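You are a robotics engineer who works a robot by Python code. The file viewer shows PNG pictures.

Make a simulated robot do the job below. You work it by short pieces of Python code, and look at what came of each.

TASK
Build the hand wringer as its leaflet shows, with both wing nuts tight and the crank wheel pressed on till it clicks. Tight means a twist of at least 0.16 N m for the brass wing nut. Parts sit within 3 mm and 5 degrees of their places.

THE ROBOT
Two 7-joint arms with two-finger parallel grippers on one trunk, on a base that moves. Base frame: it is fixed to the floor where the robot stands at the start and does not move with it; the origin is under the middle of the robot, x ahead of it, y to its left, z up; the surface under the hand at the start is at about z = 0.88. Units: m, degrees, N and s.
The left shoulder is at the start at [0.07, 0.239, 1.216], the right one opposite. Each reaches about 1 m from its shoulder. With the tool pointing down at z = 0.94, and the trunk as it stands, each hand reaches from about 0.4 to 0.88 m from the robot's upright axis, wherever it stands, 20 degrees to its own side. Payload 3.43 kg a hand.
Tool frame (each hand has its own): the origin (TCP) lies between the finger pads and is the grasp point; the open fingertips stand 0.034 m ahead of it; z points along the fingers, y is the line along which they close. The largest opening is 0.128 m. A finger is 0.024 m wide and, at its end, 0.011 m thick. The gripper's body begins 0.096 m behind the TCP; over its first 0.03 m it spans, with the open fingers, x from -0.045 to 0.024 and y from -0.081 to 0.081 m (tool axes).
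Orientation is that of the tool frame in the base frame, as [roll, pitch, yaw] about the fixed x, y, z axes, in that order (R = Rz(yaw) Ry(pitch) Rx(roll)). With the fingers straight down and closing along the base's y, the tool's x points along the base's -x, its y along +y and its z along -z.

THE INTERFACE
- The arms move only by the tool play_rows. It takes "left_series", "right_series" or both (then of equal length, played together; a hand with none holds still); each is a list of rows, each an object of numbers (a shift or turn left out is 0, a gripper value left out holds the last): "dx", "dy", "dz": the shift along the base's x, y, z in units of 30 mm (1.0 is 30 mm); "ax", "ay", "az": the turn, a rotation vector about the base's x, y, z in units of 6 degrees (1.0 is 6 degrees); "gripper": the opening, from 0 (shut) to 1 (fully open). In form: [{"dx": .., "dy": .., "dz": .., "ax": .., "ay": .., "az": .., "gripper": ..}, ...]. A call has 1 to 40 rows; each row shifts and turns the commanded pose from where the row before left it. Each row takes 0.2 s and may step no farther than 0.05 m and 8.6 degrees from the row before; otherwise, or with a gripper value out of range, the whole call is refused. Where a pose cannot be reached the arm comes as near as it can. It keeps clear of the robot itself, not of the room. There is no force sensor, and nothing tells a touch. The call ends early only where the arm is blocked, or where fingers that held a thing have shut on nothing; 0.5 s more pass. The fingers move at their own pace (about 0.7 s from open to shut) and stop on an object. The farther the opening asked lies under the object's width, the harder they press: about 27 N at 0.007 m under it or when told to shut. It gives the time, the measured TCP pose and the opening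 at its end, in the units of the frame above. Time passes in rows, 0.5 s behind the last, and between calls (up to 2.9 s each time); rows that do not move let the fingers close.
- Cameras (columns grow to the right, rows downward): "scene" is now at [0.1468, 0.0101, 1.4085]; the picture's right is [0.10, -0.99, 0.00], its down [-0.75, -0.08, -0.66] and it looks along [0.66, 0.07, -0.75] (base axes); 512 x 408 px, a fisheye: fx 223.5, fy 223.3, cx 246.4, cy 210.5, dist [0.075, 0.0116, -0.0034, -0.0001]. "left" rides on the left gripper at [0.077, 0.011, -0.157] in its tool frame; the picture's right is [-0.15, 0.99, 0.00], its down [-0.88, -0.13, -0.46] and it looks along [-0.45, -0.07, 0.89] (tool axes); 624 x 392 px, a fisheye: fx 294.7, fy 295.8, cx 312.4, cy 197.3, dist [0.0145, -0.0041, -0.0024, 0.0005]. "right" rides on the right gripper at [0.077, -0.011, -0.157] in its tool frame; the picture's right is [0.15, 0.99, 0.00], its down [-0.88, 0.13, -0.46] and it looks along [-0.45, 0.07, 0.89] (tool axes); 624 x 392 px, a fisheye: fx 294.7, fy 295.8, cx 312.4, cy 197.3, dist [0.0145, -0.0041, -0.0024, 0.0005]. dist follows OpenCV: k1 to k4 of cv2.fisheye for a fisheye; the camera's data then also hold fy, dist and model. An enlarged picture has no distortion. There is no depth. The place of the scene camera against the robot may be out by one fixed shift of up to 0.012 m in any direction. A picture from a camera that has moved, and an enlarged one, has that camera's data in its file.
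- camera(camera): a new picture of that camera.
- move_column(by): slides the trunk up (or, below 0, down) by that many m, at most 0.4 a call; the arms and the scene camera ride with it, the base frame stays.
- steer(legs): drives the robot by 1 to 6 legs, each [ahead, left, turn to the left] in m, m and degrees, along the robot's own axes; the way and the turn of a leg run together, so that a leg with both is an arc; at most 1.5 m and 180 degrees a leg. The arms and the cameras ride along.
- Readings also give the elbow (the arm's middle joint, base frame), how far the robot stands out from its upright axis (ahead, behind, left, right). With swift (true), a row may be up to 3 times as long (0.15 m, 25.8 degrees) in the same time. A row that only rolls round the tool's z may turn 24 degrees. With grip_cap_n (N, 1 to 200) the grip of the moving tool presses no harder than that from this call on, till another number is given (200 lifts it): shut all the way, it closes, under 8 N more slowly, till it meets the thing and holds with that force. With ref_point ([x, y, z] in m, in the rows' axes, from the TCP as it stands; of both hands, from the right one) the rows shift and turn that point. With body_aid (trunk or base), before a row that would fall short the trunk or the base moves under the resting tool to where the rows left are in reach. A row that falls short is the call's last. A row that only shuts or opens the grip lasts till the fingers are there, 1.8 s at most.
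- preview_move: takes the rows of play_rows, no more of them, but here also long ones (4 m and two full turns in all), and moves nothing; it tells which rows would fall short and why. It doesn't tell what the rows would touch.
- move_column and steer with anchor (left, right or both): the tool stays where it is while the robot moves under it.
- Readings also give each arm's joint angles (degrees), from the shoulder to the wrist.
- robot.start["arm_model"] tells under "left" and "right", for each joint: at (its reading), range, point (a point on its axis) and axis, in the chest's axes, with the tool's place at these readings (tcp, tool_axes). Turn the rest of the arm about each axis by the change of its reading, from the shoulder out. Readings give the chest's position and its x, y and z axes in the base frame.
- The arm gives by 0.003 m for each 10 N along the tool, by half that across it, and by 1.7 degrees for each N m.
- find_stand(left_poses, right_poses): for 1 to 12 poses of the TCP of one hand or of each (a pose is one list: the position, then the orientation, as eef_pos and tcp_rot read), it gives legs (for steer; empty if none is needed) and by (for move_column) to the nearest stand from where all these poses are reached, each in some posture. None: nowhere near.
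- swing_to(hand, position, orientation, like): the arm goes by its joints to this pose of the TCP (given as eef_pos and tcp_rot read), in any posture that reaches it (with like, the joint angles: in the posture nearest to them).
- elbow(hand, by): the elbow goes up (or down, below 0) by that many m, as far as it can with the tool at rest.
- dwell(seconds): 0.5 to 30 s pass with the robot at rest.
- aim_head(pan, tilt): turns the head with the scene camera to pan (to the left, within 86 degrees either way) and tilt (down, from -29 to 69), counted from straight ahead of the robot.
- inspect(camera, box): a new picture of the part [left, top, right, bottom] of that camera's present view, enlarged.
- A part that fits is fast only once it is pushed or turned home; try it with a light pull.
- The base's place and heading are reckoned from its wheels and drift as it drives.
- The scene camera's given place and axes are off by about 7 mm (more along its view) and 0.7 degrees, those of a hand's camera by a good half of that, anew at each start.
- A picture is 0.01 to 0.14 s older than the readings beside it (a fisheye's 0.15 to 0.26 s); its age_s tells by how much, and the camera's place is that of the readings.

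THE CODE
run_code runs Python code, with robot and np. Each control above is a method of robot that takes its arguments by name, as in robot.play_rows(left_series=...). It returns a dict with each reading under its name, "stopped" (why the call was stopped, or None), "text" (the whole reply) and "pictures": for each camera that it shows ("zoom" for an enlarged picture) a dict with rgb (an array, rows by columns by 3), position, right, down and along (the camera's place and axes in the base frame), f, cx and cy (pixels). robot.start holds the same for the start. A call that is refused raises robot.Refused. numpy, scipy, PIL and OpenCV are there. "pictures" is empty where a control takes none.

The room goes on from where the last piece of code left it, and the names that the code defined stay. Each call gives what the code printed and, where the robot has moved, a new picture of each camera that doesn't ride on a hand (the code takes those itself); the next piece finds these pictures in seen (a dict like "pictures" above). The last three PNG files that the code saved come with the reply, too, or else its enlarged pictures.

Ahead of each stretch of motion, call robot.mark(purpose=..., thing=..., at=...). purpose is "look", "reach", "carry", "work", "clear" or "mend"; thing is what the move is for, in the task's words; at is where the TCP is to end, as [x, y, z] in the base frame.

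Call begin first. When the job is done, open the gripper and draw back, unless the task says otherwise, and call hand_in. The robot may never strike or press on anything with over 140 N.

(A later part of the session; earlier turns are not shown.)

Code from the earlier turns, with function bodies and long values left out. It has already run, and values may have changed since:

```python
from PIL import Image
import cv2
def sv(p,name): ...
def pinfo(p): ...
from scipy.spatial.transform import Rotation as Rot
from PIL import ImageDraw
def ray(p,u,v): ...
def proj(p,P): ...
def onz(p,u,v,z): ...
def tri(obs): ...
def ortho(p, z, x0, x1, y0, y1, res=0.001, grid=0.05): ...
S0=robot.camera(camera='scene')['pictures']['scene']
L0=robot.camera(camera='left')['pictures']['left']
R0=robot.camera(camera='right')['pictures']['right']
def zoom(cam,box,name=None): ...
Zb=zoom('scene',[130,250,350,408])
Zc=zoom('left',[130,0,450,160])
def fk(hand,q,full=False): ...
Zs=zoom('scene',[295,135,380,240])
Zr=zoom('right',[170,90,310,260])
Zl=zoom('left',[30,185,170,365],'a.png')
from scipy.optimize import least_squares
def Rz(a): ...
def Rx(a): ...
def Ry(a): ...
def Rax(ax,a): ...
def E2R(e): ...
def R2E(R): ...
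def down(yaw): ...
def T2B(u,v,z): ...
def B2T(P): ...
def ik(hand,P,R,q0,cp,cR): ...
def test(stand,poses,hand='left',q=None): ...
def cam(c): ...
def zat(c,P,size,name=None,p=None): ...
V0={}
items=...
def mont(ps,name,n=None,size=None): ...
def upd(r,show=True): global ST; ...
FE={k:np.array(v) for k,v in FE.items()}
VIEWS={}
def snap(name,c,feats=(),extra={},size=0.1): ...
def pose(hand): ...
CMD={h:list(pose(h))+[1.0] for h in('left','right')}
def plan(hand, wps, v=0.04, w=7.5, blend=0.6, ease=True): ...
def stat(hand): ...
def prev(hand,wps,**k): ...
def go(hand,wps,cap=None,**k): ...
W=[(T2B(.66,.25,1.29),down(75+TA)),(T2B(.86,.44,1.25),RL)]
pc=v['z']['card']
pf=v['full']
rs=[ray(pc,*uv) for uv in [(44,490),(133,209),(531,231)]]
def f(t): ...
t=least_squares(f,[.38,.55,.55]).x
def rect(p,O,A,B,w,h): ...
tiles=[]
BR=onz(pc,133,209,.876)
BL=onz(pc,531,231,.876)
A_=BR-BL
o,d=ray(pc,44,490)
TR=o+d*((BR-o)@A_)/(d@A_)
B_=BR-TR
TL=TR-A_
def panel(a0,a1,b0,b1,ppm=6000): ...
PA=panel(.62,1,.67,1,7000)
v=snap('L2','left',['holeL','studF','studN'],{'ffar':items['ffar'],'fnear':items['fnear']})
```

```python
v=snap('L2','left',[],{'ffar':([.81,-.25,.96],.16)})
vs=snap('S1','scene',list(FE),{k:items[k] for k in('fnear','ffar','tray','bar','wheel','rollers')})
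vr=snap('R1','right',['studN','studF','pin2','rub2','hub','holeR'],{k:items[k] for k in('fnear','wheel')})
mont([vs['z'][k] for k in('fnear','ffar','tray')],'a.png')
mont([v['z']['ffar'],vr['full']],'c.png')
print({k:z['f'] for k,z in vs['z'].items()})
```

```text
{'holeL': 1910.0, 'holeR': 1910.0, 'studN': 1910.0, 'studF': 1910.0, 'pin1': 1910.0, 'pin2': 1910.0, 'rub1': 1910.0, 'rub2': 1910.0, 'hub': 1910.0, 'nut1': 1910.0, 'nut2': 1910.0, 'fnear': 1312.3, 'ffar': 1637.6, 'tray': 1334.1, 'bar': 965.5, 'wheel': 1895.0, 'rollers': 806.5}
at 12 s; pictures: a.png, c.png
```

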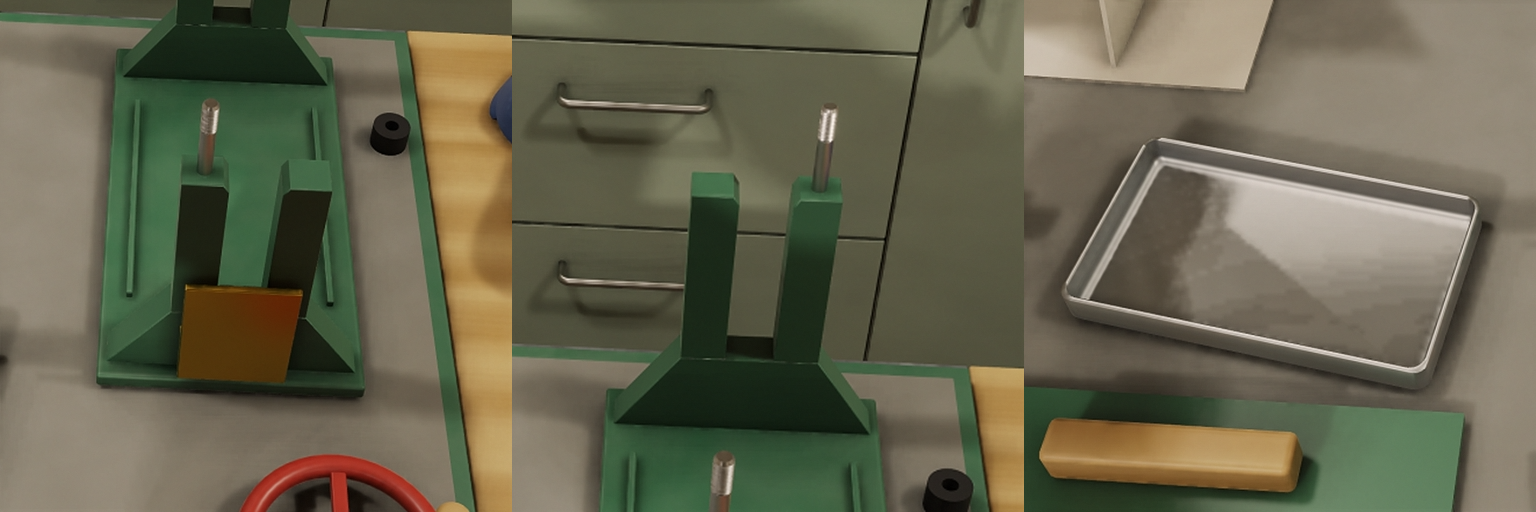

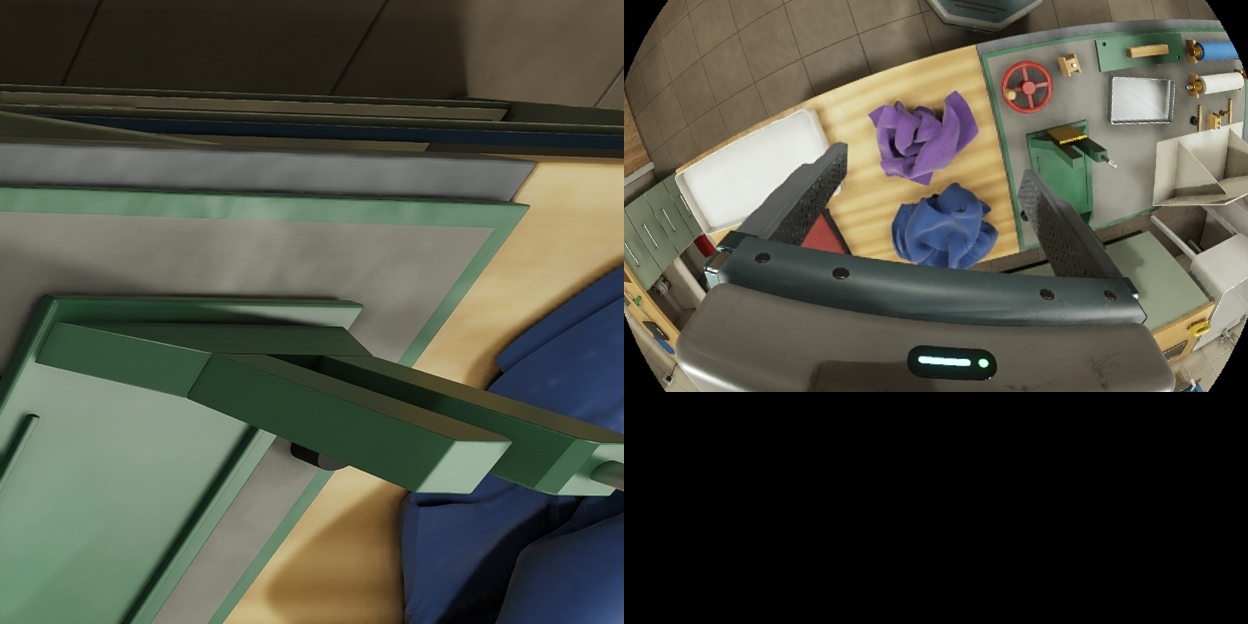

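```python
for n,c,p in(('S0','scene',S0),('L0','left',L0),('R0','right',R0)):
    VIEWS[n]={'cam':c,'full':p,'z':{k:V0[c,k] for k in items},'st':dict(robot.start),'base':0}
VIEWS['S0']['z']['Z']=Zs;VIEWS['L0']['z']['Z']=Zl;VIEWS['R0']['z']['Z']=Zr
VIEWS['S0']['z']['Zb']=Zb;VIEWS['L0']['z']['Zc']=Zc
CAL={c:np.zeros(6) for c in('scene','left','right')}  # in camera axes: mm, deg
BASEC={0:np.zeros(3)}
def corr(p,c,vd=None,bd=None,cal=None):
    cal=CAL[c] if cal is None else cal
    A=np.array([p['right'],p['down'],p['along']]).T; U,_,Vt=np.linalg.svd(A);A=U@Vt
    d=cal+(vd if vd is not None else 0)
    o=np.array(p['position'])+A@d[:3]/1000; A=A@Rot.from_rotvec(np.radians(d[3:])).as_matrix()
    if bd is not None: M=Rz(bd[2]); o=M@o+np.array([bd[0],bd[1],0])/1000; A=M@A
    q=dict(p); q.update(position=o,right=A[:,0],down=A[:,1],along=A[:,2]); return q
def VP(n,k='full'):
    v=VIEWS[n]; q=corr(v['full'],v['cam'],v.get('d'),BASEC.get(v.get('base')))
    if k=='full': return q
    z=dict(v['z'][k]); z.update({a:q[a] for a in('position','right','down','along')}); return z
def best(n,P,m=15):
    c=[]
    for k in VIEWS[n]['z']:
        z=VP(n,k); uv=proj(z,P); H,W=z['rgb'].shape[:2]
        if m<uv[0]<W-m and m<uv[1]<H-m: c.append((z['f']+min(uv.min(),W-uv.max())*0.5,k))
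    return VP(n,max(c)[1]) if c else None
FM=dict(cx=.69,cy=-.238,yaw=-16.3,zb=.882,Lb=.14,Wb=.075,a=.119,sb=.025,zst=1.089,t=.0105,bo=.036,zp=1.045,zs=.935,bs=.0125)
def FP(m,a,b,z): return np.array([m['cx'],m['cy'],0])+Rz(m['yaw'])@np.array([a,b,z])
def fpt(m,key):
    k=key[0]
    if k=='st': return FP(m,key[1]*m['a'],-key[1]*m['sb'],m['zst'])
    if k=='b': return FP(m,key[1]*m['Lb'],key[2]*m['Wb'],m['zb'])
    return FP(m,key[1]*m['a']+key[2]*m['t'],key[3]*m['bs' if k=='sl' else 'bo'],m['zp' if k=='p' else 'zs'])
sN,sF=('st',-1),('st',1);NL,NR,FL,FR=('b',-1,1),('b',-1,-1),('b',1,1),('b',1,-1)
OBS=[]
def add(n,k,d): 
    for key,uv in d.items(): OBS.append((n,k,key,uv))
add('S0','Z',{sN:(250,184),sF:(357,6),NL:(72,424),NR:(303,487),FL:(135,198)})
add('S1','fnear',{sN:(211,104),NL:(96,381),NR:(364,390),FL:(116,48),FR:(333,58),('p',-1,-1,-1):(331,190),('p',-1,-1,1):(180,186)})
add('S1','ffar',{sF:(317,106),sN:(211,457),('p',1,-1,1):(179,196),('p',1,1,1):(182,173),('sh',1,-1,1):(167,358),('sh',1,-1,-1):(307,362),('sl',1,-1,1):(214,359),('sl',1,-1,-1):(262,360)})
add('L1','fnear',{sN:(334,432),NL:(438,172),NR:(202,333),('p',-1,-1,1):(355,347),('p',-1,1,1):(385,386),('p',-1,-1,-1):(209,441),('p',-1,1,-1):(240,478),('sh',-1,-1,1):(374,263),('sh',-1,1,1):(401,297)})
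add('L1','ffar',{FL:(417,134),('sh',1,-1,1):(331,193),('sh',1,-1,-1):(197,264),('sl',1,-1,1):(287,215),('sl',1,-1,-1):(239,243),('p',1,-1,1):(364,346),('p',1,1,1):(388,379),('p',1,-1,-1):(205,419)})
add('L2','ffar',{FL:(48,297),FR:(362,303),('sh',1,1,1):(214,353),('sh',1,-1,1):(187,397),('sh',1,1,-1):(372,356),('p',1,1,1):(455,441),('p',1,-1,1):(421,491)})
add('L2','fnear',{('sh',-1,1,1):(184,258),('sh',-1,1,-1):(301,260),('p',-1,1,1):(310,384),('p',-1,1,-1):(445,386),('p',-1,-1,-1):(423,411)})
add('L0','Z',{sN:(255,263),sF:(313,453),('p',-1,-1,1):(305,202),('p',-1,1,1):(318,226),('p',-1,-1,-1):(227,194),('p',-1,1,-1):(238,215)})
add('R0','Z',{sN:(346,373),NL:(533,206),NR:(250,84),FL:(369,590),('p',-1,-1,1):(408,308),('p',-1,1,1):(391,351)})
add('S0','blk2',{'pin2':(250,202)});add('L0','blk2',{'pin2':(162,406)});add('R0','blk2',{'pin2':(314,309)})
add('S0','wheel',{'hub':(211,241)});add('L0','wheel',{'hub':(355,357)});add('R0','wheel',{'hub':(348,352)});add('L1','fnear',{'hub':(82,153)})
def BA(show=True,fixF=False):
    fk_=[] if fixF else list(FM); vn=sorted({o[0] for o in OBS}); pn=sorted({o[2] for o in OBS if isinstance(o[2],str)}); bn=list(BASEC)
    sc=np.array([1 if k=='yaw' else 1000 for k in fk_])
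    x0=np.concatenate([np.array([FM[k] for k in fk_])*sc]+[CAL[c] for c in CAL]+[BASEC[b] for b in bn]+[VIEWS[n].get('d',np.zeros(6)) for n in vn]+[FE[k]*1000 for k in pn])
    def put(x):
        i=len(fk_); FM.update(zip(fk_,x[:i]/sc))
        for c in CAL: CAL[c]=x[i:i+6].copy(); i+=6
        for b in bn: BASEC[b]=x[i:i+3].copy(); i+=3
        for n in vn: VIEWS[n]['d']=x[i:i+6].copy(); i+=6
        for k in pn: FE[k]=x[i:i+3]/1000; i+=3
    loc=[]
    for n,k,key,uv in OBS:
        z=dict(VIEWS[n]['z'][k] if k!='full' else VIEWS[n]['full']); z.update(right=[1,0,0],down=[0,1,0],along=[0,0,1]); loc.append(ray(z,*uv)[1])
    def f(x):
        put(x); r=[]; C={}
        for n in vn: q=VP(n); C[n]=(q['position'],np.array([q['right'],q['down'],q['along']]).T)
        for (n,k,key,uv),l in zip(OBS,loc):
            X=FE[key] if isinstance(key,str) else fpt(FM,key); o,A=C[n]; d=A@l; e=X-o
            r.append(np.cross(d,e)*1000/(0.15+0.5*np.linalg.norm(e)))
        for c in CAL: r.append(CAL[c]/(np.array([7,7,9,.5,.5,.5]) if c=='scene' else np.array([2.5,2.5,3,.3,.3,.3])))
        for b in bn: r.append(BASEC[b]/np.array([10,10,2]))
        for n in vn: r.append(VIEWS[n]['d']/np.array([.4,.4,.4,.08,.08,.08]))
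        for k in pn: r.append((FE[k]-F0[k])*5)
        return np.concatenate(r)
    F0={k:FE[k].copy() for k in pn}
    s=least_squares(f,x0,loss='soft_l1',f_scale=2,max_nfev=30); r=f(s.x)
    e=np.linalg.norm(r[:3*len(OBS)].reshape(-1,3),axis=1)
    if show:
        print('rms',np.sqrt((e**2).mean()).round(2),[(OBS[i][0],OBS[i][2],e[i].round(1)) for i in np.argsort(-e)[:5]])
        print({k:round(float(v),4) for k,v in FM.items()}); print({c:CAL[c].round(2) for c in CAL},BASEC); print({n:VIEWS[n]['d'].round(2) for n in vn}); print({k:FE[k] for k in pn})
        sd=np.sqrt(np.diag(np.linalg.inv(s.jac.T@s.jac))); print('sd',sd[:4].round(2),sd[len(fk_):len(fk_)+12].round(2))
BA()
def tile(p,P,half=0.016,n=160,label='',ax=None):
    if p is None: return Image.new('RGB',(n,n))
    A,B=(np.array([0,-1,0.]),np.array([-1,0,0.])) if ax is None else ax
    im=rect(p,np.array(P)-half*(A+B),2*half*A,2*half*B,n,n); d=ImageDraw.Draw(im); c=(n-1)/2
    d.line([(c-4,c),(c+4,c)],fill=(0,255,255));d.line([(c,c-4),(c,c+4)],fill=(0,255,255)); d.text((1,1),label,fill=(255,255,0)); return im
vn=['S0','L0','R0','L1','L2','S1','R1']
mont([tile(best(n,FE[k]),FE[k],label=n+k) for n in vn for k in FE],'a.png',n=len(FE))
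```

```text
rms 5.18 [('L0', ('p', -1, -1, 1), np.float64(30.5)), ('L0', ('p', -1, 1, 1), np.float64(26.8)), ('S0', ('b', -1, -1), np.float64(4.8)), ('L1', ('p', 1, -1, -1), np.float64(4.7)), ('S1', ('b', -1, 1), np.float64(4.2))]
{'cx': 0.6824, 'cy': -0.2369, 'yaw': -15.7354, 'zb': 0.9003, 'Lb': 0.1342, 'Wb': 0.0744, 'a': 0.1148, 'sb': 0.0248, 'zst': 1.1005, 't': 0.0096, 'bo': 0.0354, 'zp': 1.0555, 'zs': 0.9533, 'bs': 0.0128}
{'scene': array([ 6.63,  3.32,  0.85,  0.86,  0.23, -0.58]), 'left': array([-2.  , -6.11,  2.22, -0.24, -0.04, -0.  ]), 'right': array([-2.13,  3.61, -4.35, -0.19,  0.31, -0.19])} {0: array([-0.333 ,  3.3795, -0.4886])}
{'L0': array([ 0.12,  0.21,  0.09, -0.1 , -0.  , -0.02]), 'L1': array([-0.18, -0.37,  0.07,  0.07, -0.04, -0.04]), 'L2': array([ 0.01,  0.03, -0.12,  0.  ,  0.03,  0.06]), 'R0': array([-0.05,  0.08, -0.06, -0.01,  0.02, -0.01]), 'S0': array([ 0.  ,  0.08, -0.38, -0.  ,  0.01, -0.01]), 'S1': array([ 0.02, -0.07,  0.38,  0.02, -0.01,  0.  ])}
{'hub': array([ 0.4399, -0.2241,  0.9199]), 'pin2': array([ 0.4391, -0.1204,  0.9411])}
sd [0.96 1.11 0.17 3.14] [1.99 2.49 2.65 0.12 0.14 0.15 1.13 1.65 2.27 0.08 0.1  0.14]
at 12 s; pictures: a.png
```

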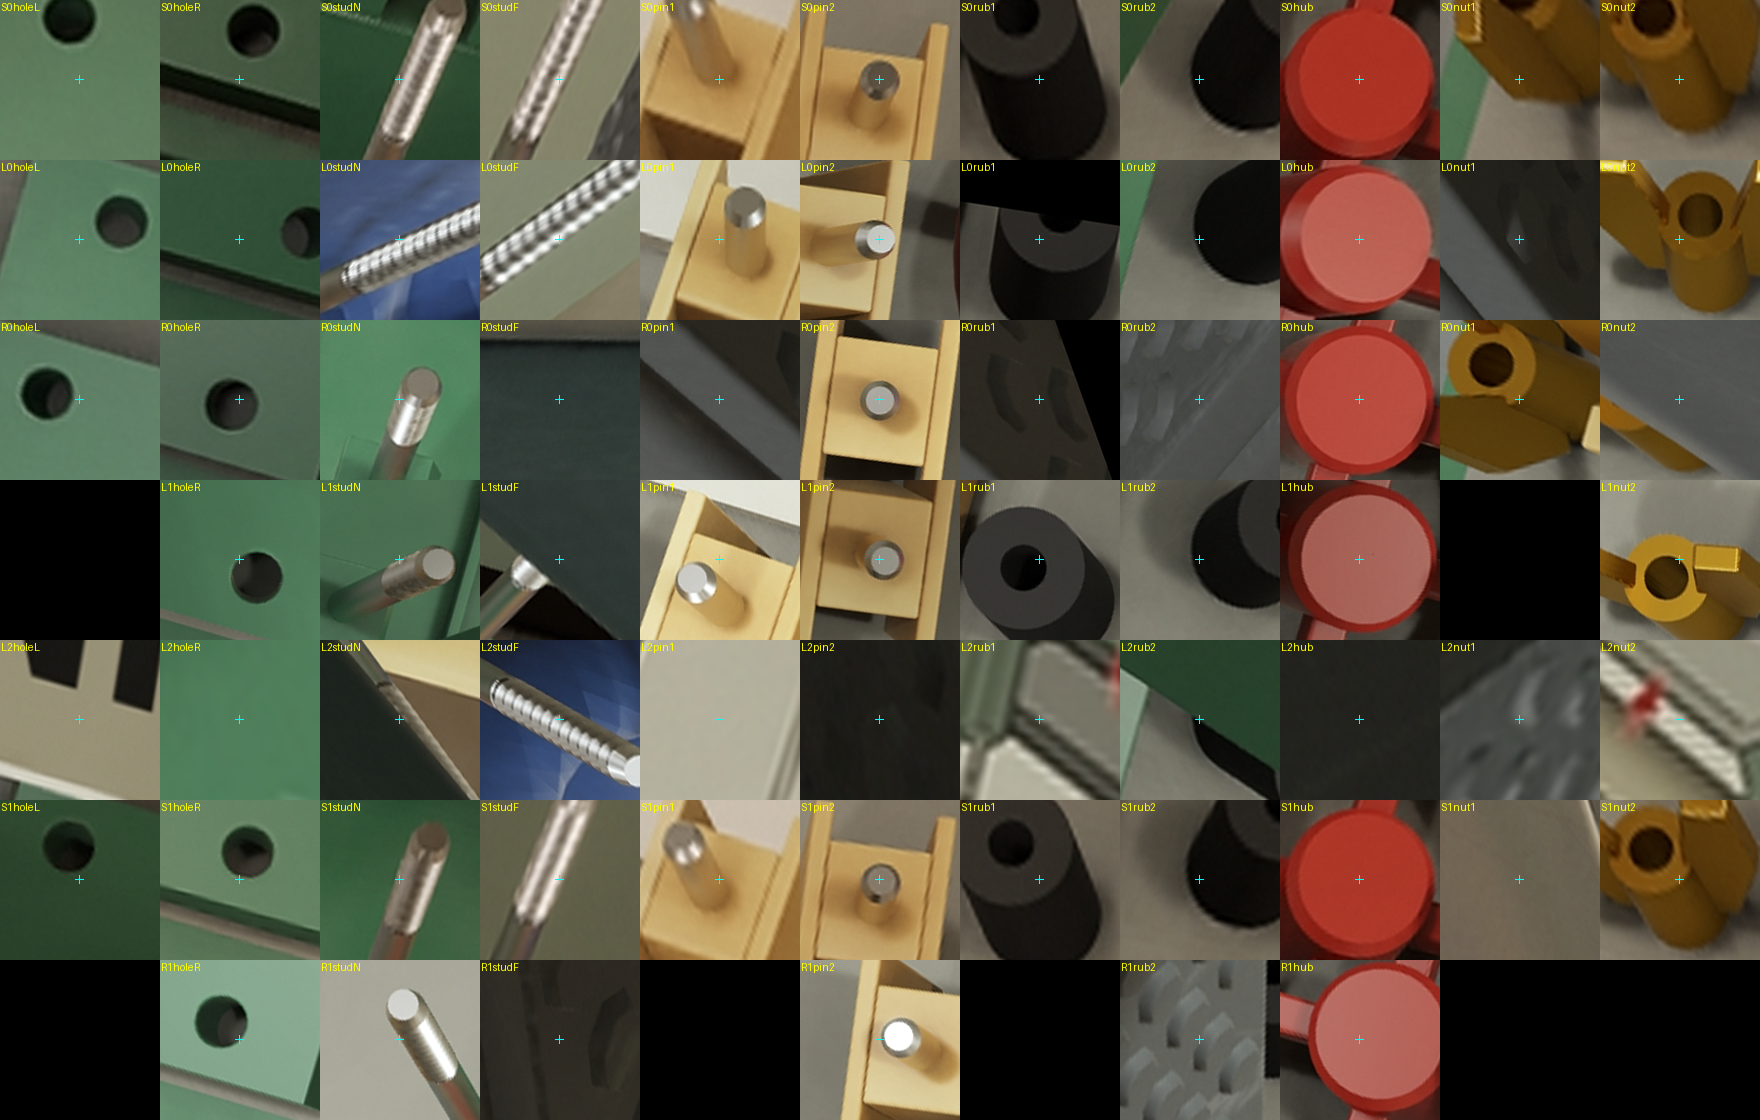

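```python
OBS[:]=[o for o in OBS if not(o[0]=='L0' and o[2] in(('p',-1,-1,1),('p',-1,1,1)))]
ALIAS={'studN':sN,'studF':sF}
def addP(n,k,P):
    key=ALIAS.get(k,k); OBS[:]=[o for o in OBS if not(o[0]==n and o[2]==key)]
    OBS.append((n,'full',key,tuple(proj(VP(n),P))))
fn=list(FE)
for x,y in [(70,18),(253,30),(1016,13),(1653,14),(121,222),(307,233),(745,204),(1700,216),(1061,210),(47,394),(231,405),(1491,364),(257,577),(693,581),(885,561),(1023,567),(1666,577),(639,772),(69,846),(247,852),(682,840),(881,881),(1010,843),(1364,879),(1651,846),(221,1022),(403,1005),(898,1036),(1381,1034),(423,384),(439,564),(433,838),(1366,559),(1366,237),(1361,400),(1364,76)]:
    n=vn[y//160];k=fn[x//160]; s=0.032/159
    addP(n,k,FE[k]+np.array([-(y%160-79.5)*s,-(x%160-79.5)*s,0]))
FE['rub2']=np.array([.712,-.349,.906])
BA()
FE['studN']=fpt(FM,sN);FE['studF']=fpt(FM,sF)
def frame_edges(m):
    E=[]; P=lambda a,b,z:FP(m,a,b,z)
    for s in(1,-1):
        E+=[(P(s*m['Lb'],-m['Wb'],m['zb']),P(s*m['Lb'],m['Wb'],m['zb'])),(P(-m['Lb'],s*m['Wb'],m['zb']),P(m['Lb'],s*m['Wb'],m['zb']))]
        E+=[(P(s*m['a'],-s*m['sb'],m['zp']),P(s*m['a'],-s*m['sb'],m['zst']))]
        for q in(1,-1):
            E+=[(P(s*m['a']-m['t'],q*m['bo'],m[z]),P(s*m['a']+m['t'],q*m['bo'],m[z])) for z in('zp','zs')]
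            for t in(1,-1):
                a=s*m['a']+t*m['t']
                E+=[(P(a,q*m['bo'],m['zs']),P(a,q*m['bo'],m['zp'])),(P(a,q*m['bs'],m['zs']),P(a,q*m['bs'],m['zp'])),(P(a,q*m['bs'],m['zp']),P(a,q*m['bo'],m['zp']))]
    return E
def draw(p,E,col=(255,0,255),im=None,sc=1):
    im=im or Image.fromarray(p['rgb']).resize((p['rgb'].shape[1]*sc,p['rgb'].shape[0]*sc),Image.BICUBIC); d=ImageDraw.Draw(im)
    for e in E:
        e=np.array(e); X=np.linspace(e[0],e[1],12) if len(e)==2 else e
        d.line([tuple(q) for q in (proj(p,X)+.5)*sc],fill=col)
    return im
mont([draw(VP(n,k),frame_edges(FM)) for n,k in(('L1','fnear'),('L1','ffar'),('S1','fnear'),('L2','ffar'),('R1','fnear'),('L0','Z'))],'a.png',n=3)
```

```text
rms 1.38 [('S0', ('b', -1, -1), np.float64(6.0)), ('L1', ('p', 1, -1, -1), np.float64(4.4)), ('S1', ('b', -1, 1), np.float64(3.4)), ('L1', ('sh', -1, -1, 1), np.float64(3.2)), ('L2', ('b', 1, 1), np.float64(2.9))]
{'cx': 0.682, 'cy': -0.2388, 'yaw': -15.6825, 'zb': 0.8974, 'Lb': 0.1351, 'Wb': 0.0749, 'a': 0.1156, 'sb': 0.0248, 'zst': 1.099, 't': 0.0097, 'bo': 0.0358, 'zp': 1.0533, 'zs': 0.9505, 'bs': 0.0129}
{'scene': array([ 7.41,  6.34,  0.14,  0.93,  0.29, -0.7 ]), 'left': array([-3.71, -7.13,  0.96, -0.25,  0.02, -0.02]), 'right': array([-2.1 ,  1.79, -5.1 , -0.14,  0.23, -0.27])} {0: array([-1.585 ,  2.0562, -0.3543])}
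{'L0': array([ 0.1 ,  0.01,  0.14, -0.07,  0.05,  0.04]), 'L1': array([-0.18, -0.03, -0.17,  0.05, -0.07, -0.08]), 'L2': array([-0.  , -0.08,  0.04, -0.  ,  0.01,  0.03]), 'R0': array([-0.16,  0.31, -0.1 , -0.09, -0.03, -0.01]), 'R1': array([ 0.11, -0.26,  0.03,  0.07,  0.05, -0.  ]), 'S0': array([-0.07,  0.13, -0.38, -0.02, -0.  , -0.02]), 'S1': array([ 0.09, -0.11,  0.38,  0.04,  0.01,  0.  ])}
{'holeL': array([0.5487, 0.1937, 0.8965]), 'holeR': array([ 0.4361, -0.014 ,  0.8963]), 'hub': array([ 0.4379, -0.2266,  0.9191]), 'nut1': array([0.7064, 0.5107, 0.8866]), 'nut2': array([0.7722, 0.3336, 0.9006]), 'pin1': array([0.7639, 0.2697, 0.9401]), 'pin2': array([ 0.4367, -0.1223,  0.9398]), 'rub1': array([0.7355, 0.198 , 0.9046])}
sd [0.89 0.95 0.16 2.89] [1.82 2.28 2.31 0.11 0.13 0.13 1.02 1.52 2.19 0.08 0.09 0.14]
at 12 s; pictures: a.png
```

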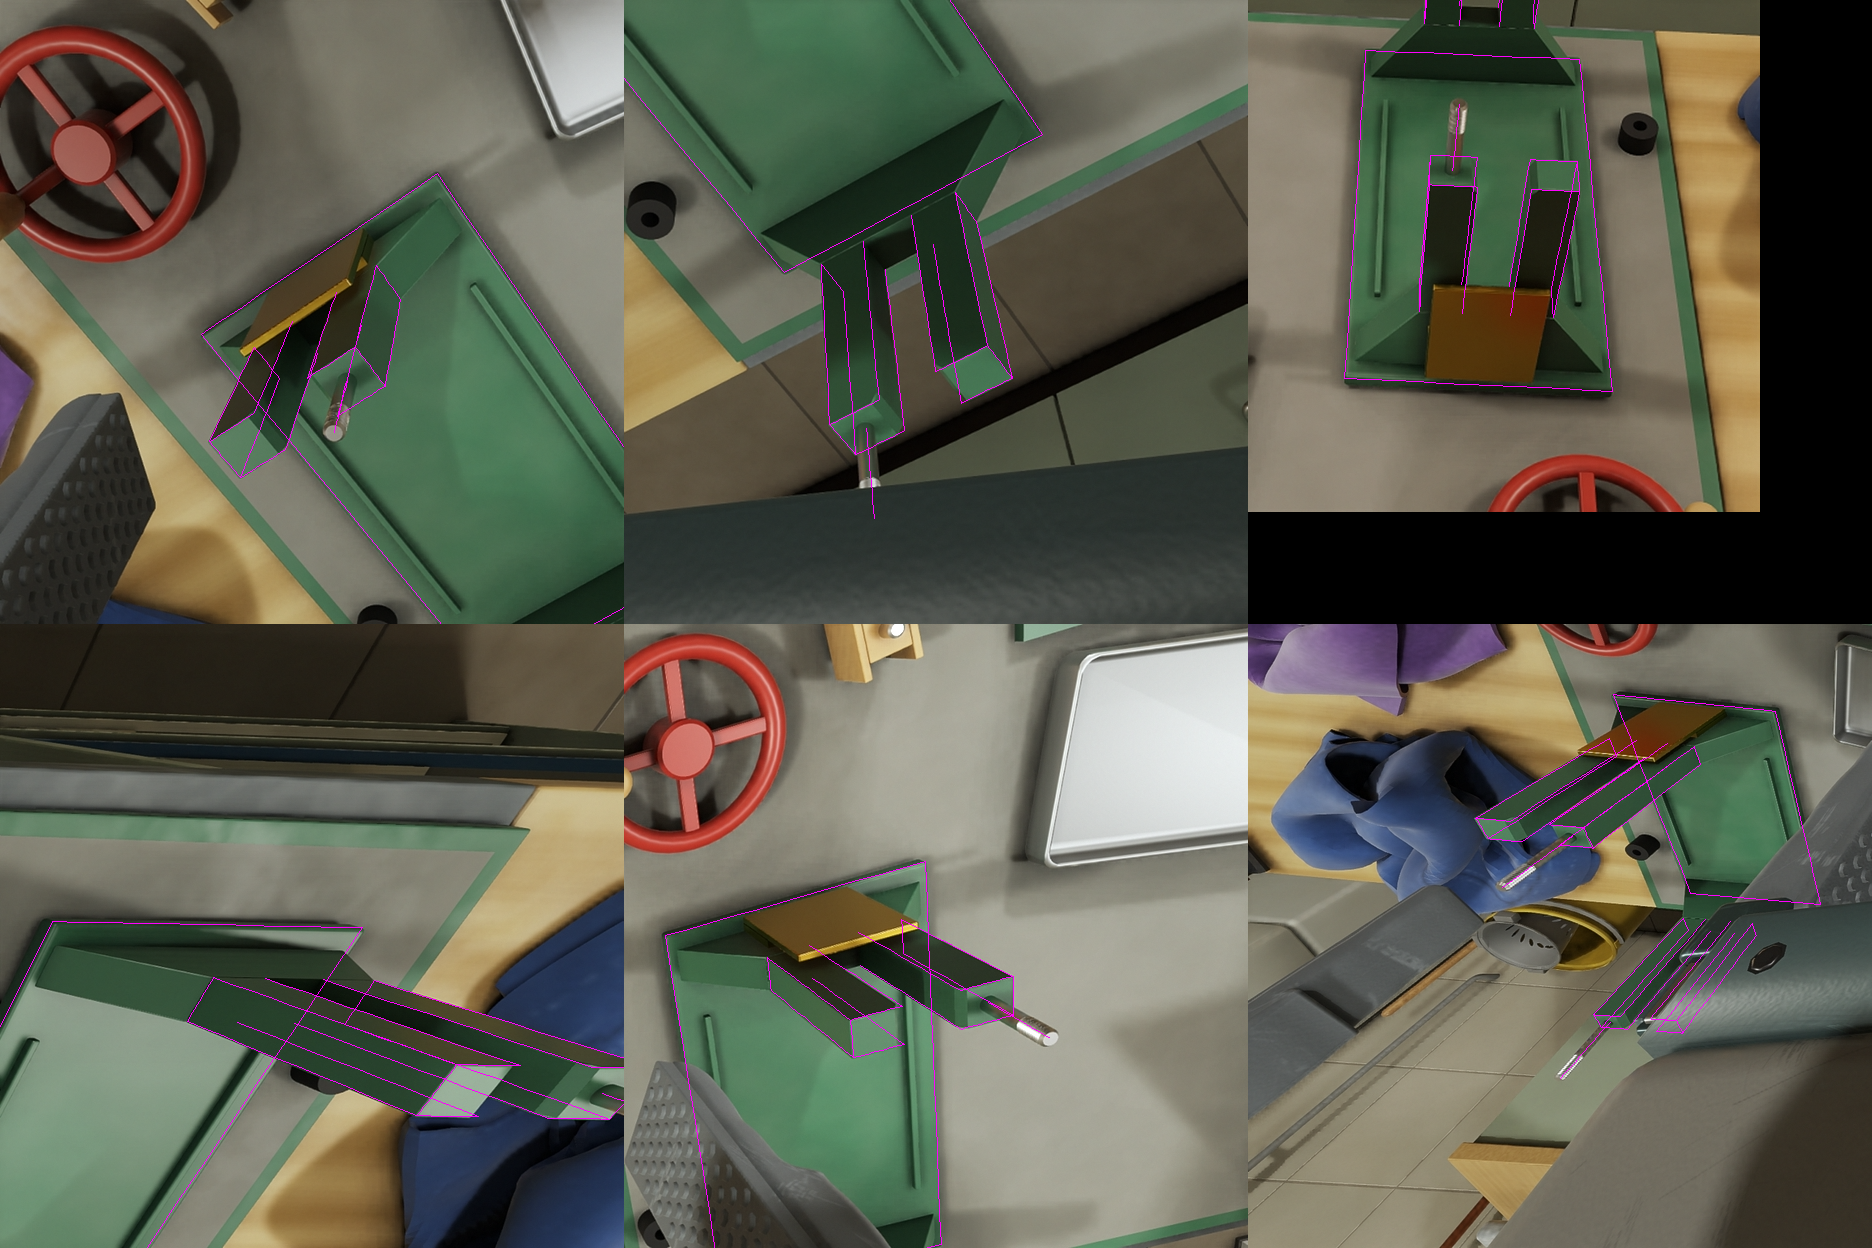

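```python
# nominal camera in tool frame, from readings
def toolcam(n):
    v=VIEWS[n];c=v['cam'];p=v['full'];P=np.array(v['st'][c+'_eef_pos']);R=E2R(v['st'][c+'_tcp_rot'])
    return R.T@(p['position']-P),R.T@np.array([p['right'],p['down'],p['along']]).T
for n in('L0','L1','L2','R0','R1'): o,A=toolcam(n); print(n,o,R2E(A).round(2))
TC={}
for c,ns in(('left',('L0','L1','L2')),('right',('R0','R1'))):
    TC[c]=(np.mean([toolcam(n)[0] for n in ns],0),Rot.from_matrix([toolcam(n)[1] for n in ns]).mean().as_matrix())
def intool(p,c):
    q=dict(p);o,A=TC[c];q.update(position=o,right=A[:,0],down=A[:,1],along=A[:,2]);return corr(q,c)
FZ={('left',-1):zoom('left',[170,160,260,250]),('left',1):zoom('left',[385,135,475,225]),('right',-1):zoom('right',[160,125,250,215]),('right',1):zoom('right',[375,150,465,240])}
ims=[]
for (c,s),z in FZ.items():
    q=intool(z,c); im=tile(q,[0,s*.064,.034],half=.03,n=480,label=c+str(s),ax=(np.array([1,0,0.]),np.array([0,0,1.]))); ims.append(im)
mont(ims,'a.png'); mont(list(FZ.values()),'b.png',size=480)
```

```text
L0 [ 0.0763  0.0109 -0.1573] [-26.92  -0.01  98.45]
L1 [ 0.0776  0.0124 -0.1571] [-27.15   0.26  98.51]
L2 [ 0.078   0.0102 -0.1546] [-27.14   0.02  98.42]
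R0 [ 0.0773 -0.0117 -0.1558] [-27.1    0.06  81.47]
R1 [ 0.0765 -0.0121 -0.1578] [-27.19  -0.03  81.57]
at 12 s; pictures: a.png, b.png
```

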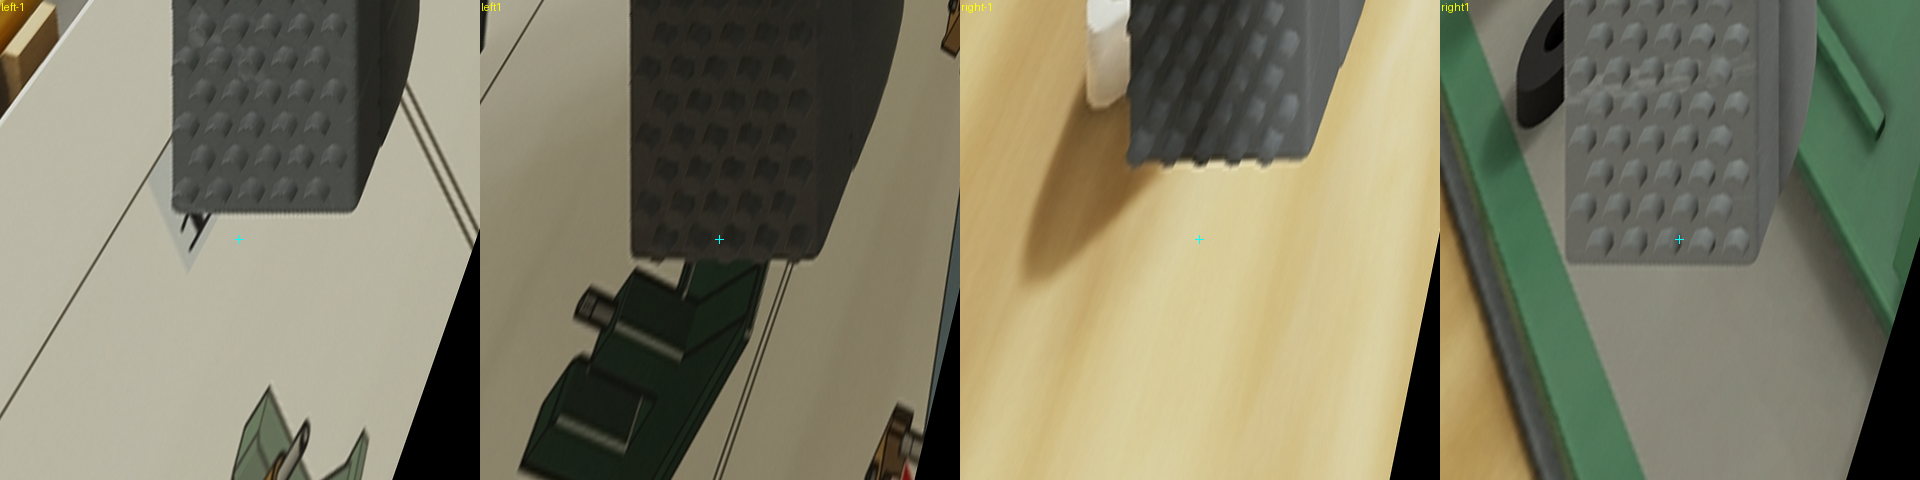

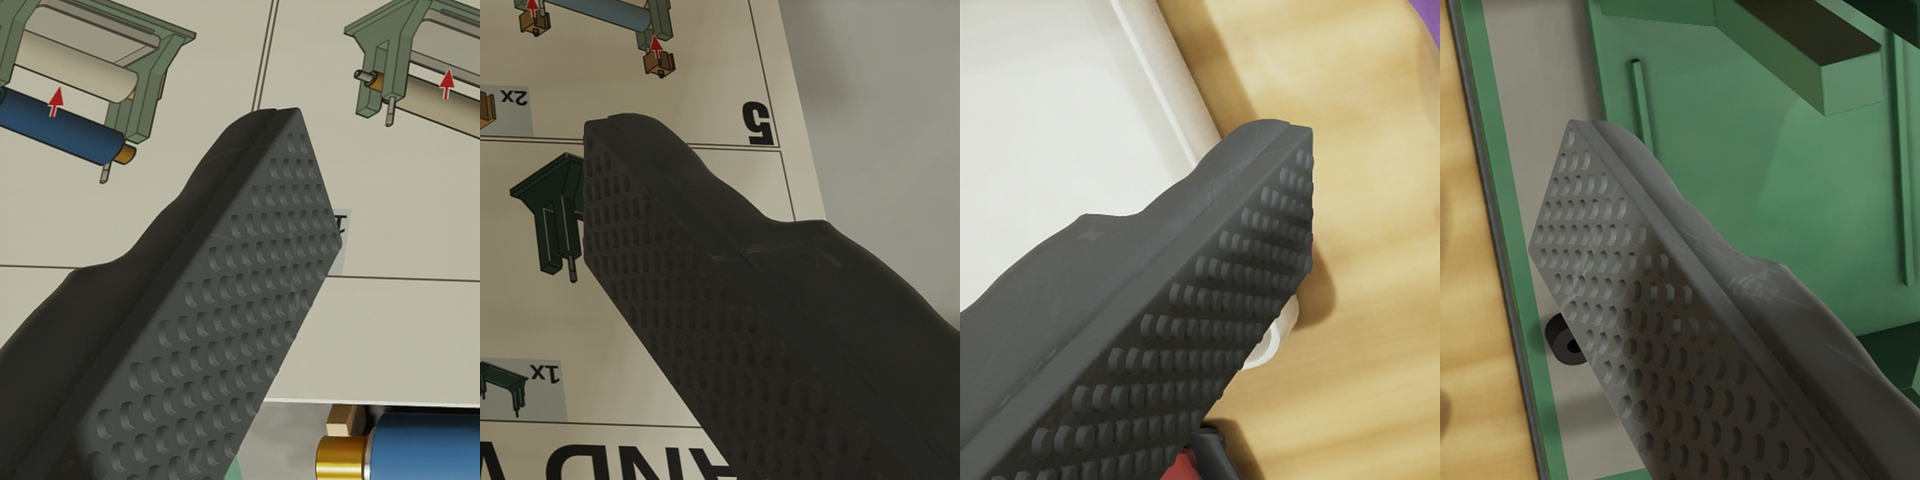

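```python
FOBS=[]
for (c,s),pts in {('left',-1):[(172,212),(356,212)],('left',1):[(151,259),(339,259)],('right',-1):[(170,160),(349,160)],('right',1):[(126,265),(316,265)]}.items():
    q=intool(FZ[c,s],c);A=np.array([q['right'],q['down'],q['along']])
    for sx,(u,v_) in zip((-1,1),pts):
        X=np.array([(u-239.5)*.06/479,s*.064,.034+(v_-239.5)*.06/479]); l=A@(X-q['position']); FOBS.append((c,s,sx,.128,l/np.linalg.norm(l)))
Am=E2R([-27.1,0.02,98.47]);TC['left']=(np.array([.077,.0114,-.157]),Am);TC['right']=(np.array([.077,-.0114,-.157]),E2R([-27.1,-0.02,81.53]))
FG=np.array([11.8,0.3,34.])
def BA(show=True,fixF=False,vs=(.3,.05)):
    fk_=[] if fixF else list(FM); vn=sorted({o[0] for o in OBS}); pn=sorted({o[2] for o in OBS if isinstance(o[2],str)}); bn=list(BASEC)
    sc=np.array([1 if k=='yaw' else 1000 for k in fk_])
    x0=np.concatenate([np.array([FM[k] for k in fk_])*sc]+[CAL[c] for c in CAL]+[BASEC[b] for b in bn]+[VIEWS[n].get('d',np.zeros(6)) for n in vn]+[FE[k]*1000 for k in pn]+[FG])
    def put(x):
        i=len(fk_); FM.update(zip(fk_,x[:i]/sc))
        for c in CAL: CAL[c]=x[i:i+6].copy(); i+=6
        for b in bn: BASEC[b]=x[i:i+3].copy(); i+=3
        for n in vn: VIEWS[n]['d']=x[i:i+6].copy(); i+=6
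        for k in pn: FE[k]=x[i:i+3]/1000; i+=3
        FG[:]=x[i:]
    loc=[]
    for n,k,key,uv in OBS:
        z=dict(VIEWS[n]['z'][k] if k!='full' else VIEWS[n]['full']); z.update(right=[1,0,0],down=[0,1,0],along=[0,0,1]); loc.append(ray(z,*uv)[1])
    loc=np.array(loc); wt=np.array([1 if (isinstance(o[2],str) or o[2][0]=='st') else (.3 if o[2][0]=='b' else .6) for o in OBS]); vi=[vn.index(o[0]) for o in OBS]; keys=list({o[2] for o in OBS}); ki=[keys.index(o[2]) for o in OBS]
    def f(x):
        put(x); qs=[VP(n) for n in vn]; O=np.array([q['position'] for q in qs])[vi]; A=np.array([[q['right'],q['down'],q['along']] for q in qs])[vi]
        e=np.array([FE[k] if isinstance(k,str) else fpt(FM,k) for k in keys])[ki]-O; d=np.einsum('ni,nij->nj',loc,A)
        r=[(np.cross(d,e)*1000*(wt/(0.1+0.4*np.linalg.norm(e,axis=1)))[:,None]).ravel()]
        Q={c:intool({},c) for c in TC}
        for c,s,sx,w,l in FOBS:
            q=Q[c]; r.append(np.cross(l@np.array([q['right'],q['down'],q['along']]),np.array([sx*FG[0],s*(w*500+FG[1]),FG[2]])-q['position']*1000)/0.3)
        r.append((FG-[12,.3,34])/[.5,.4,.7])
        for c in CAL: r.append(CAL[c]/(np.array([7,7,9,.5,.5,.5]) if c=='scene' else np.array([3,3,4,.3,.3,.3])))
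        for b in bn: r.append(BASEC[b]/np.array([10,10,2]))
        for n in vn: r.append(VIEWS[n]['d']/np.repeat(vs,3)/(3 if n[0]=='S' else 1))
        for k in pn: r.append((FE[k]-F0[k])*5)
        return np.concatenate(r)
    F0={k:FE[k].copy() for k in pn}
    s=least_squares(f,x0,loss='soft_l1',f_scale=2,max_nfev=40); r=f(s.x)
    e=np.linalg.norm(r[:3*len(OBS)].reshape(-1,3),axis=1)
    FE['studN']=fpt(FM,sN);FE['studF']=fpt(FM,sF)
    if show:
        print('rms',np.sqrt((e**2).mean()).round(2),[(OBS[i][0],OBS[i][2],float(e[i].round(1))) for i in np.argsort(-e)[:4]],'fing',np.abs(r[3*len(OBS):3*len(OBS)+3*len(FOBS)]).max().round(1),FG)
        print({k:round(float(v),4) for k,v in FM.items()}); print({c:CAL[c].round(2) for c in CAL}); print({k:FE[k] for k in pn})
        sd=np.sqrt(np.diag(np.linalg.inv(s.jac.T@s.jac))); print('sd',sd[:4].round(2))
BA(); print({n:VIEWS[n]['d'].round(2) for n in VIEWS})
def camtcp(p,c):
    A=np.array([p['right'],p['down'],p['along']]).T; U,_,Vt=np.linalg.svd(A);R=U@Vt@TC[c][1].T; return p['position']-R@TC[c][0],R
for n in('L0','L1','L2'): P,R=camtcp(VIEWS[n]['full'],'left'); print(n,P,R2E(R).round(2))
print(CMD['left'][0],R2E(CMD['left'][1]))
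mont([ortho(VP(n,'tray'),0.905,.5,.72,-.09,.17,res=.0004,grid=.02) for n in('L1','S1','S0')],'a.png')
```

```text
rms 0.99 [('L1', ('p', 1, -1, -1), 3.4), ('L1', ('sh', -1, -1, 1), 2.7), ('S0', ('b', -1, -1), 2.6), ('L0', ('p', -1, 1, -1), 1.9)] fing 0.5 [11.8026  0.8776 33.9273]
{'cx': 0.6821, 'cy': -0.2381, 'yaw': -15.8433, 'zb': 0.9001, 'Lb': 0.1346, 'Wb': 0.0746, 'a': 0.1151, 'sb': 0.0247, 'zst': 1.1011, 't': 0.0096, 'bo': 0.0357, 'zp': 1.0554, 'zs': 0.9529, 'bs': 0.0128}
{'scene': array([ 4.86,  4.94,  0.25,  0.89,  0.41, -0.6 ]), 'left': array([-2.07, -6.42,  0.2 , -0.26, -0.09,  0.08]), 'right': array([-0.4 ,  1.02, -6.09, -0.18,  0.22, -0.13])}
{'holeL': array([0.5505, 0.1933, 0.899 ]), 'holeR': array([ 0.4377, -0.0135,  0.8991]), 'hub': array([ 0.4389, -0.2253,  0.922 ]), 'nut1': array([0.7092, 0.5106, 0.8881]), 'nut2': array([0.7735, 0.3318, 0.9032]), 'pin1': array([0.765 , 0.2682, 0.9426]), 'pin2': array([ 0.4379, -0.1214,  0.9424]), 'rub1': array([0.7366, 0.1969, 0.9072])}
sd [0.5  0.5  0.1  1.38]
{'L1': array([-0.18, -0.08,  0.01,  0.04, -0.06, -0.04]), 'L2': array([ 0.02, -0.09, -0.07,  0.  ,  0.03, -0.01]), 'S1': array([ 0.4 , -0.23,  1.52,  0.1 ,  0.02,  0.01]), 'R1': array([ 0.14, -0.16,  0.05,  0.03,  0.04,  0.02]), 'S0': array([-0.32,  0.31, -1.52, -0.03,  0.01, -0.06]), 'L0': array([ 0.03, -0.14,  0.01, -0.02,  0.01,  0.06]), 'R0': array([-0.1 ,  0.34, -0.11, -0.05, -0.02, -0.03])}
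L0 [0.457  0.256  1.1857] [-179.9    -0.08 -179.88]
L1 [ 0.5615 -0.0828  1.3056] [179.97  -0.02 138.86]
L2 [0.9466 0.1813 1.2492] [-178.79    8.14   -6.05]
[0.9489 0.1809 1.25  ] [-178.602     7.8777   -6.2037]
at 12 s; pictures: a.png
```

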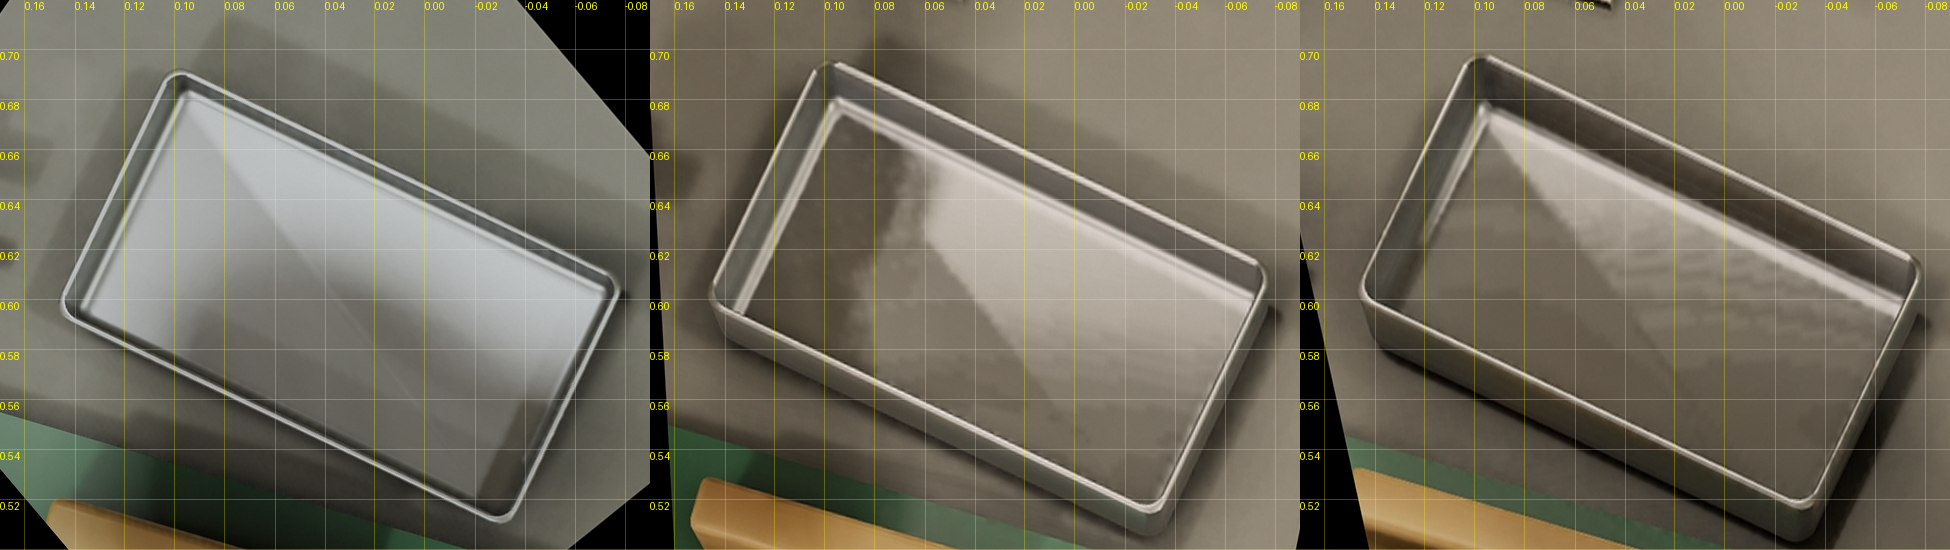

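```python
import inspect as _i
# scene camera: fixed shift in the robot frame -> let S0 float by giving it its own calibration
VIEWS['S0']['cam']='scene0'; CAL['scene0']=CAL['scene'].copy()
BA()
def gridim(p,O,A,B,ar,br,res=0.0004,g=0.01,label=''):
    # columns: along A from ar[0] to ar[1]; rows: along B from br[0] to br[1]
    O,A,B=[np.array(x,float) for x in(O,A,B)]
    w=int(round(abs(ar[1]-ar[0])/res))+1;h=int(round(abs(br[1]-br[0])/res))+1
    im=rect(p,O+A*ar[0]+B*br[0],A*(ar[1]-ar[0]),B*(br[1]-br[0]),w,h) if p is not None else Image.new('RGB',(w,h)); d=ImageDraw.Draw(im,'RGBA')
    if g:
        for k in range(int(np.ceil(min(ar)/g-1e-9)),int(np.floor(max(ar)/g+1e-9))+1):
            c=round((k*g-ar[0])/(ar[1]-ar[0])*(w-1)); d.line([(c,0),(c,h)],fill=(0,255,255,150 if k==0 else 55)); d.text((c+1,0),'%d'%round(k*g*1000),fill=(255,255,0,255))
        for k in range(int(np.ceil(min(br)/g-1e-9)),int(np.floor(max(br)/g+1e-9))+1):
            c=round((k*g-br[0])/(br[1]-br[0])*(h-1)); d.line([(0,c),(w,c)],fill=(0,255,255,150 if k==0 else 55)); d.text((0,c),'%d'%round(k*g*1000),fill=(255,255,0,255))
    d.text((w-60,h-12),label,fill=(255,255,0,255)); return im
def ax2(yaw): return Rz(yaw)[:,0],Rz(yaw)[:,1]
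ez=np.array([0,0,1.]);ea,eb=ax2(FM['yaw'])
mont([gridim(VP(n,k),FP(FM,0,0,.904),eb,ea,(.08,-.08),(.11,-.11),label=n) for n,k in(('S1','fnear'),('L1','fnear'),('L2','fnear'),('R1','fnear'))],'a.png')
zh=zoom('scene',[95,30,165,130]); mont([zh,VP('R1','hub'),VP('S1','wheel'),VP('R1','wheel')],'b.png',size=450)
print('mat corner',tri([(VP('L0','wheel'),817-624,146),(VP('R0','wheel'),1494-1248,14)]))
```

```text
rms 1.0 [('L1', ('p', 1, -1, -1), 3.3), ('L1', ('sh', -1, -1, 1), 2.8), ('S0', ('b', -1, -1), 2.6), ('L0', ('p', -1, 1, -1), 2.0)] fing 0.4 [11.8042  0.8906 33.8638]
{'cx': 0.6822, 'cy': -0.2381, 'yaw': -15.8522, 'zb': 0.9004, 'Lb': 0.1345, 'Wb': 0.0746, 'a': 0.115, 'sb': 0.0247, 'zst': 1.1014, 't': 0.0096, 'bo': 0.0357, 'zp': 1.0556, 'zs': 0.9532, 'bs': 0.0128}
{'scene': array([ 5.55,  3.89,  2.3 ,  0.89,  0.37, -0.52]), 'left': array([-2.02, -6.37,  0.12, -0.25, -0.1 ,  0.09]), 'right': array([-0.51,  1.06, -6.2 , -0.18,  0.25, -0.1 ]), 'scene0': array([ 3.52,  3.36, -1.87,  0.62,  0.38, -0.49])}
{'holeL': array([0.5507, 0.1932, 0.8997]), 'holeR': array([ 0.438 , -0.0134,  0.8996]), 'hub': array([ 0.4391, -0.2252,  0.9224]), 'nut1': array([0.7095, 0.5108, 0.8885]), 'nut2': array([0.7735, 0.3315, 0.9037]), 'pin1': array([0.7651, 0.268 , 0.9431]), 'pin2': array([ 0.4382, -0.1213,  0.9429]), 'rub1': array([0.7367, 0.1967, 0.9076])}
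sd [0.5  0.5  0.1  1.36]
mat corner (array([ 0.3497, -0.2656,  0.8925]), [0.0, 0.0])
at 12 s; pictures: a.png, b.png
```

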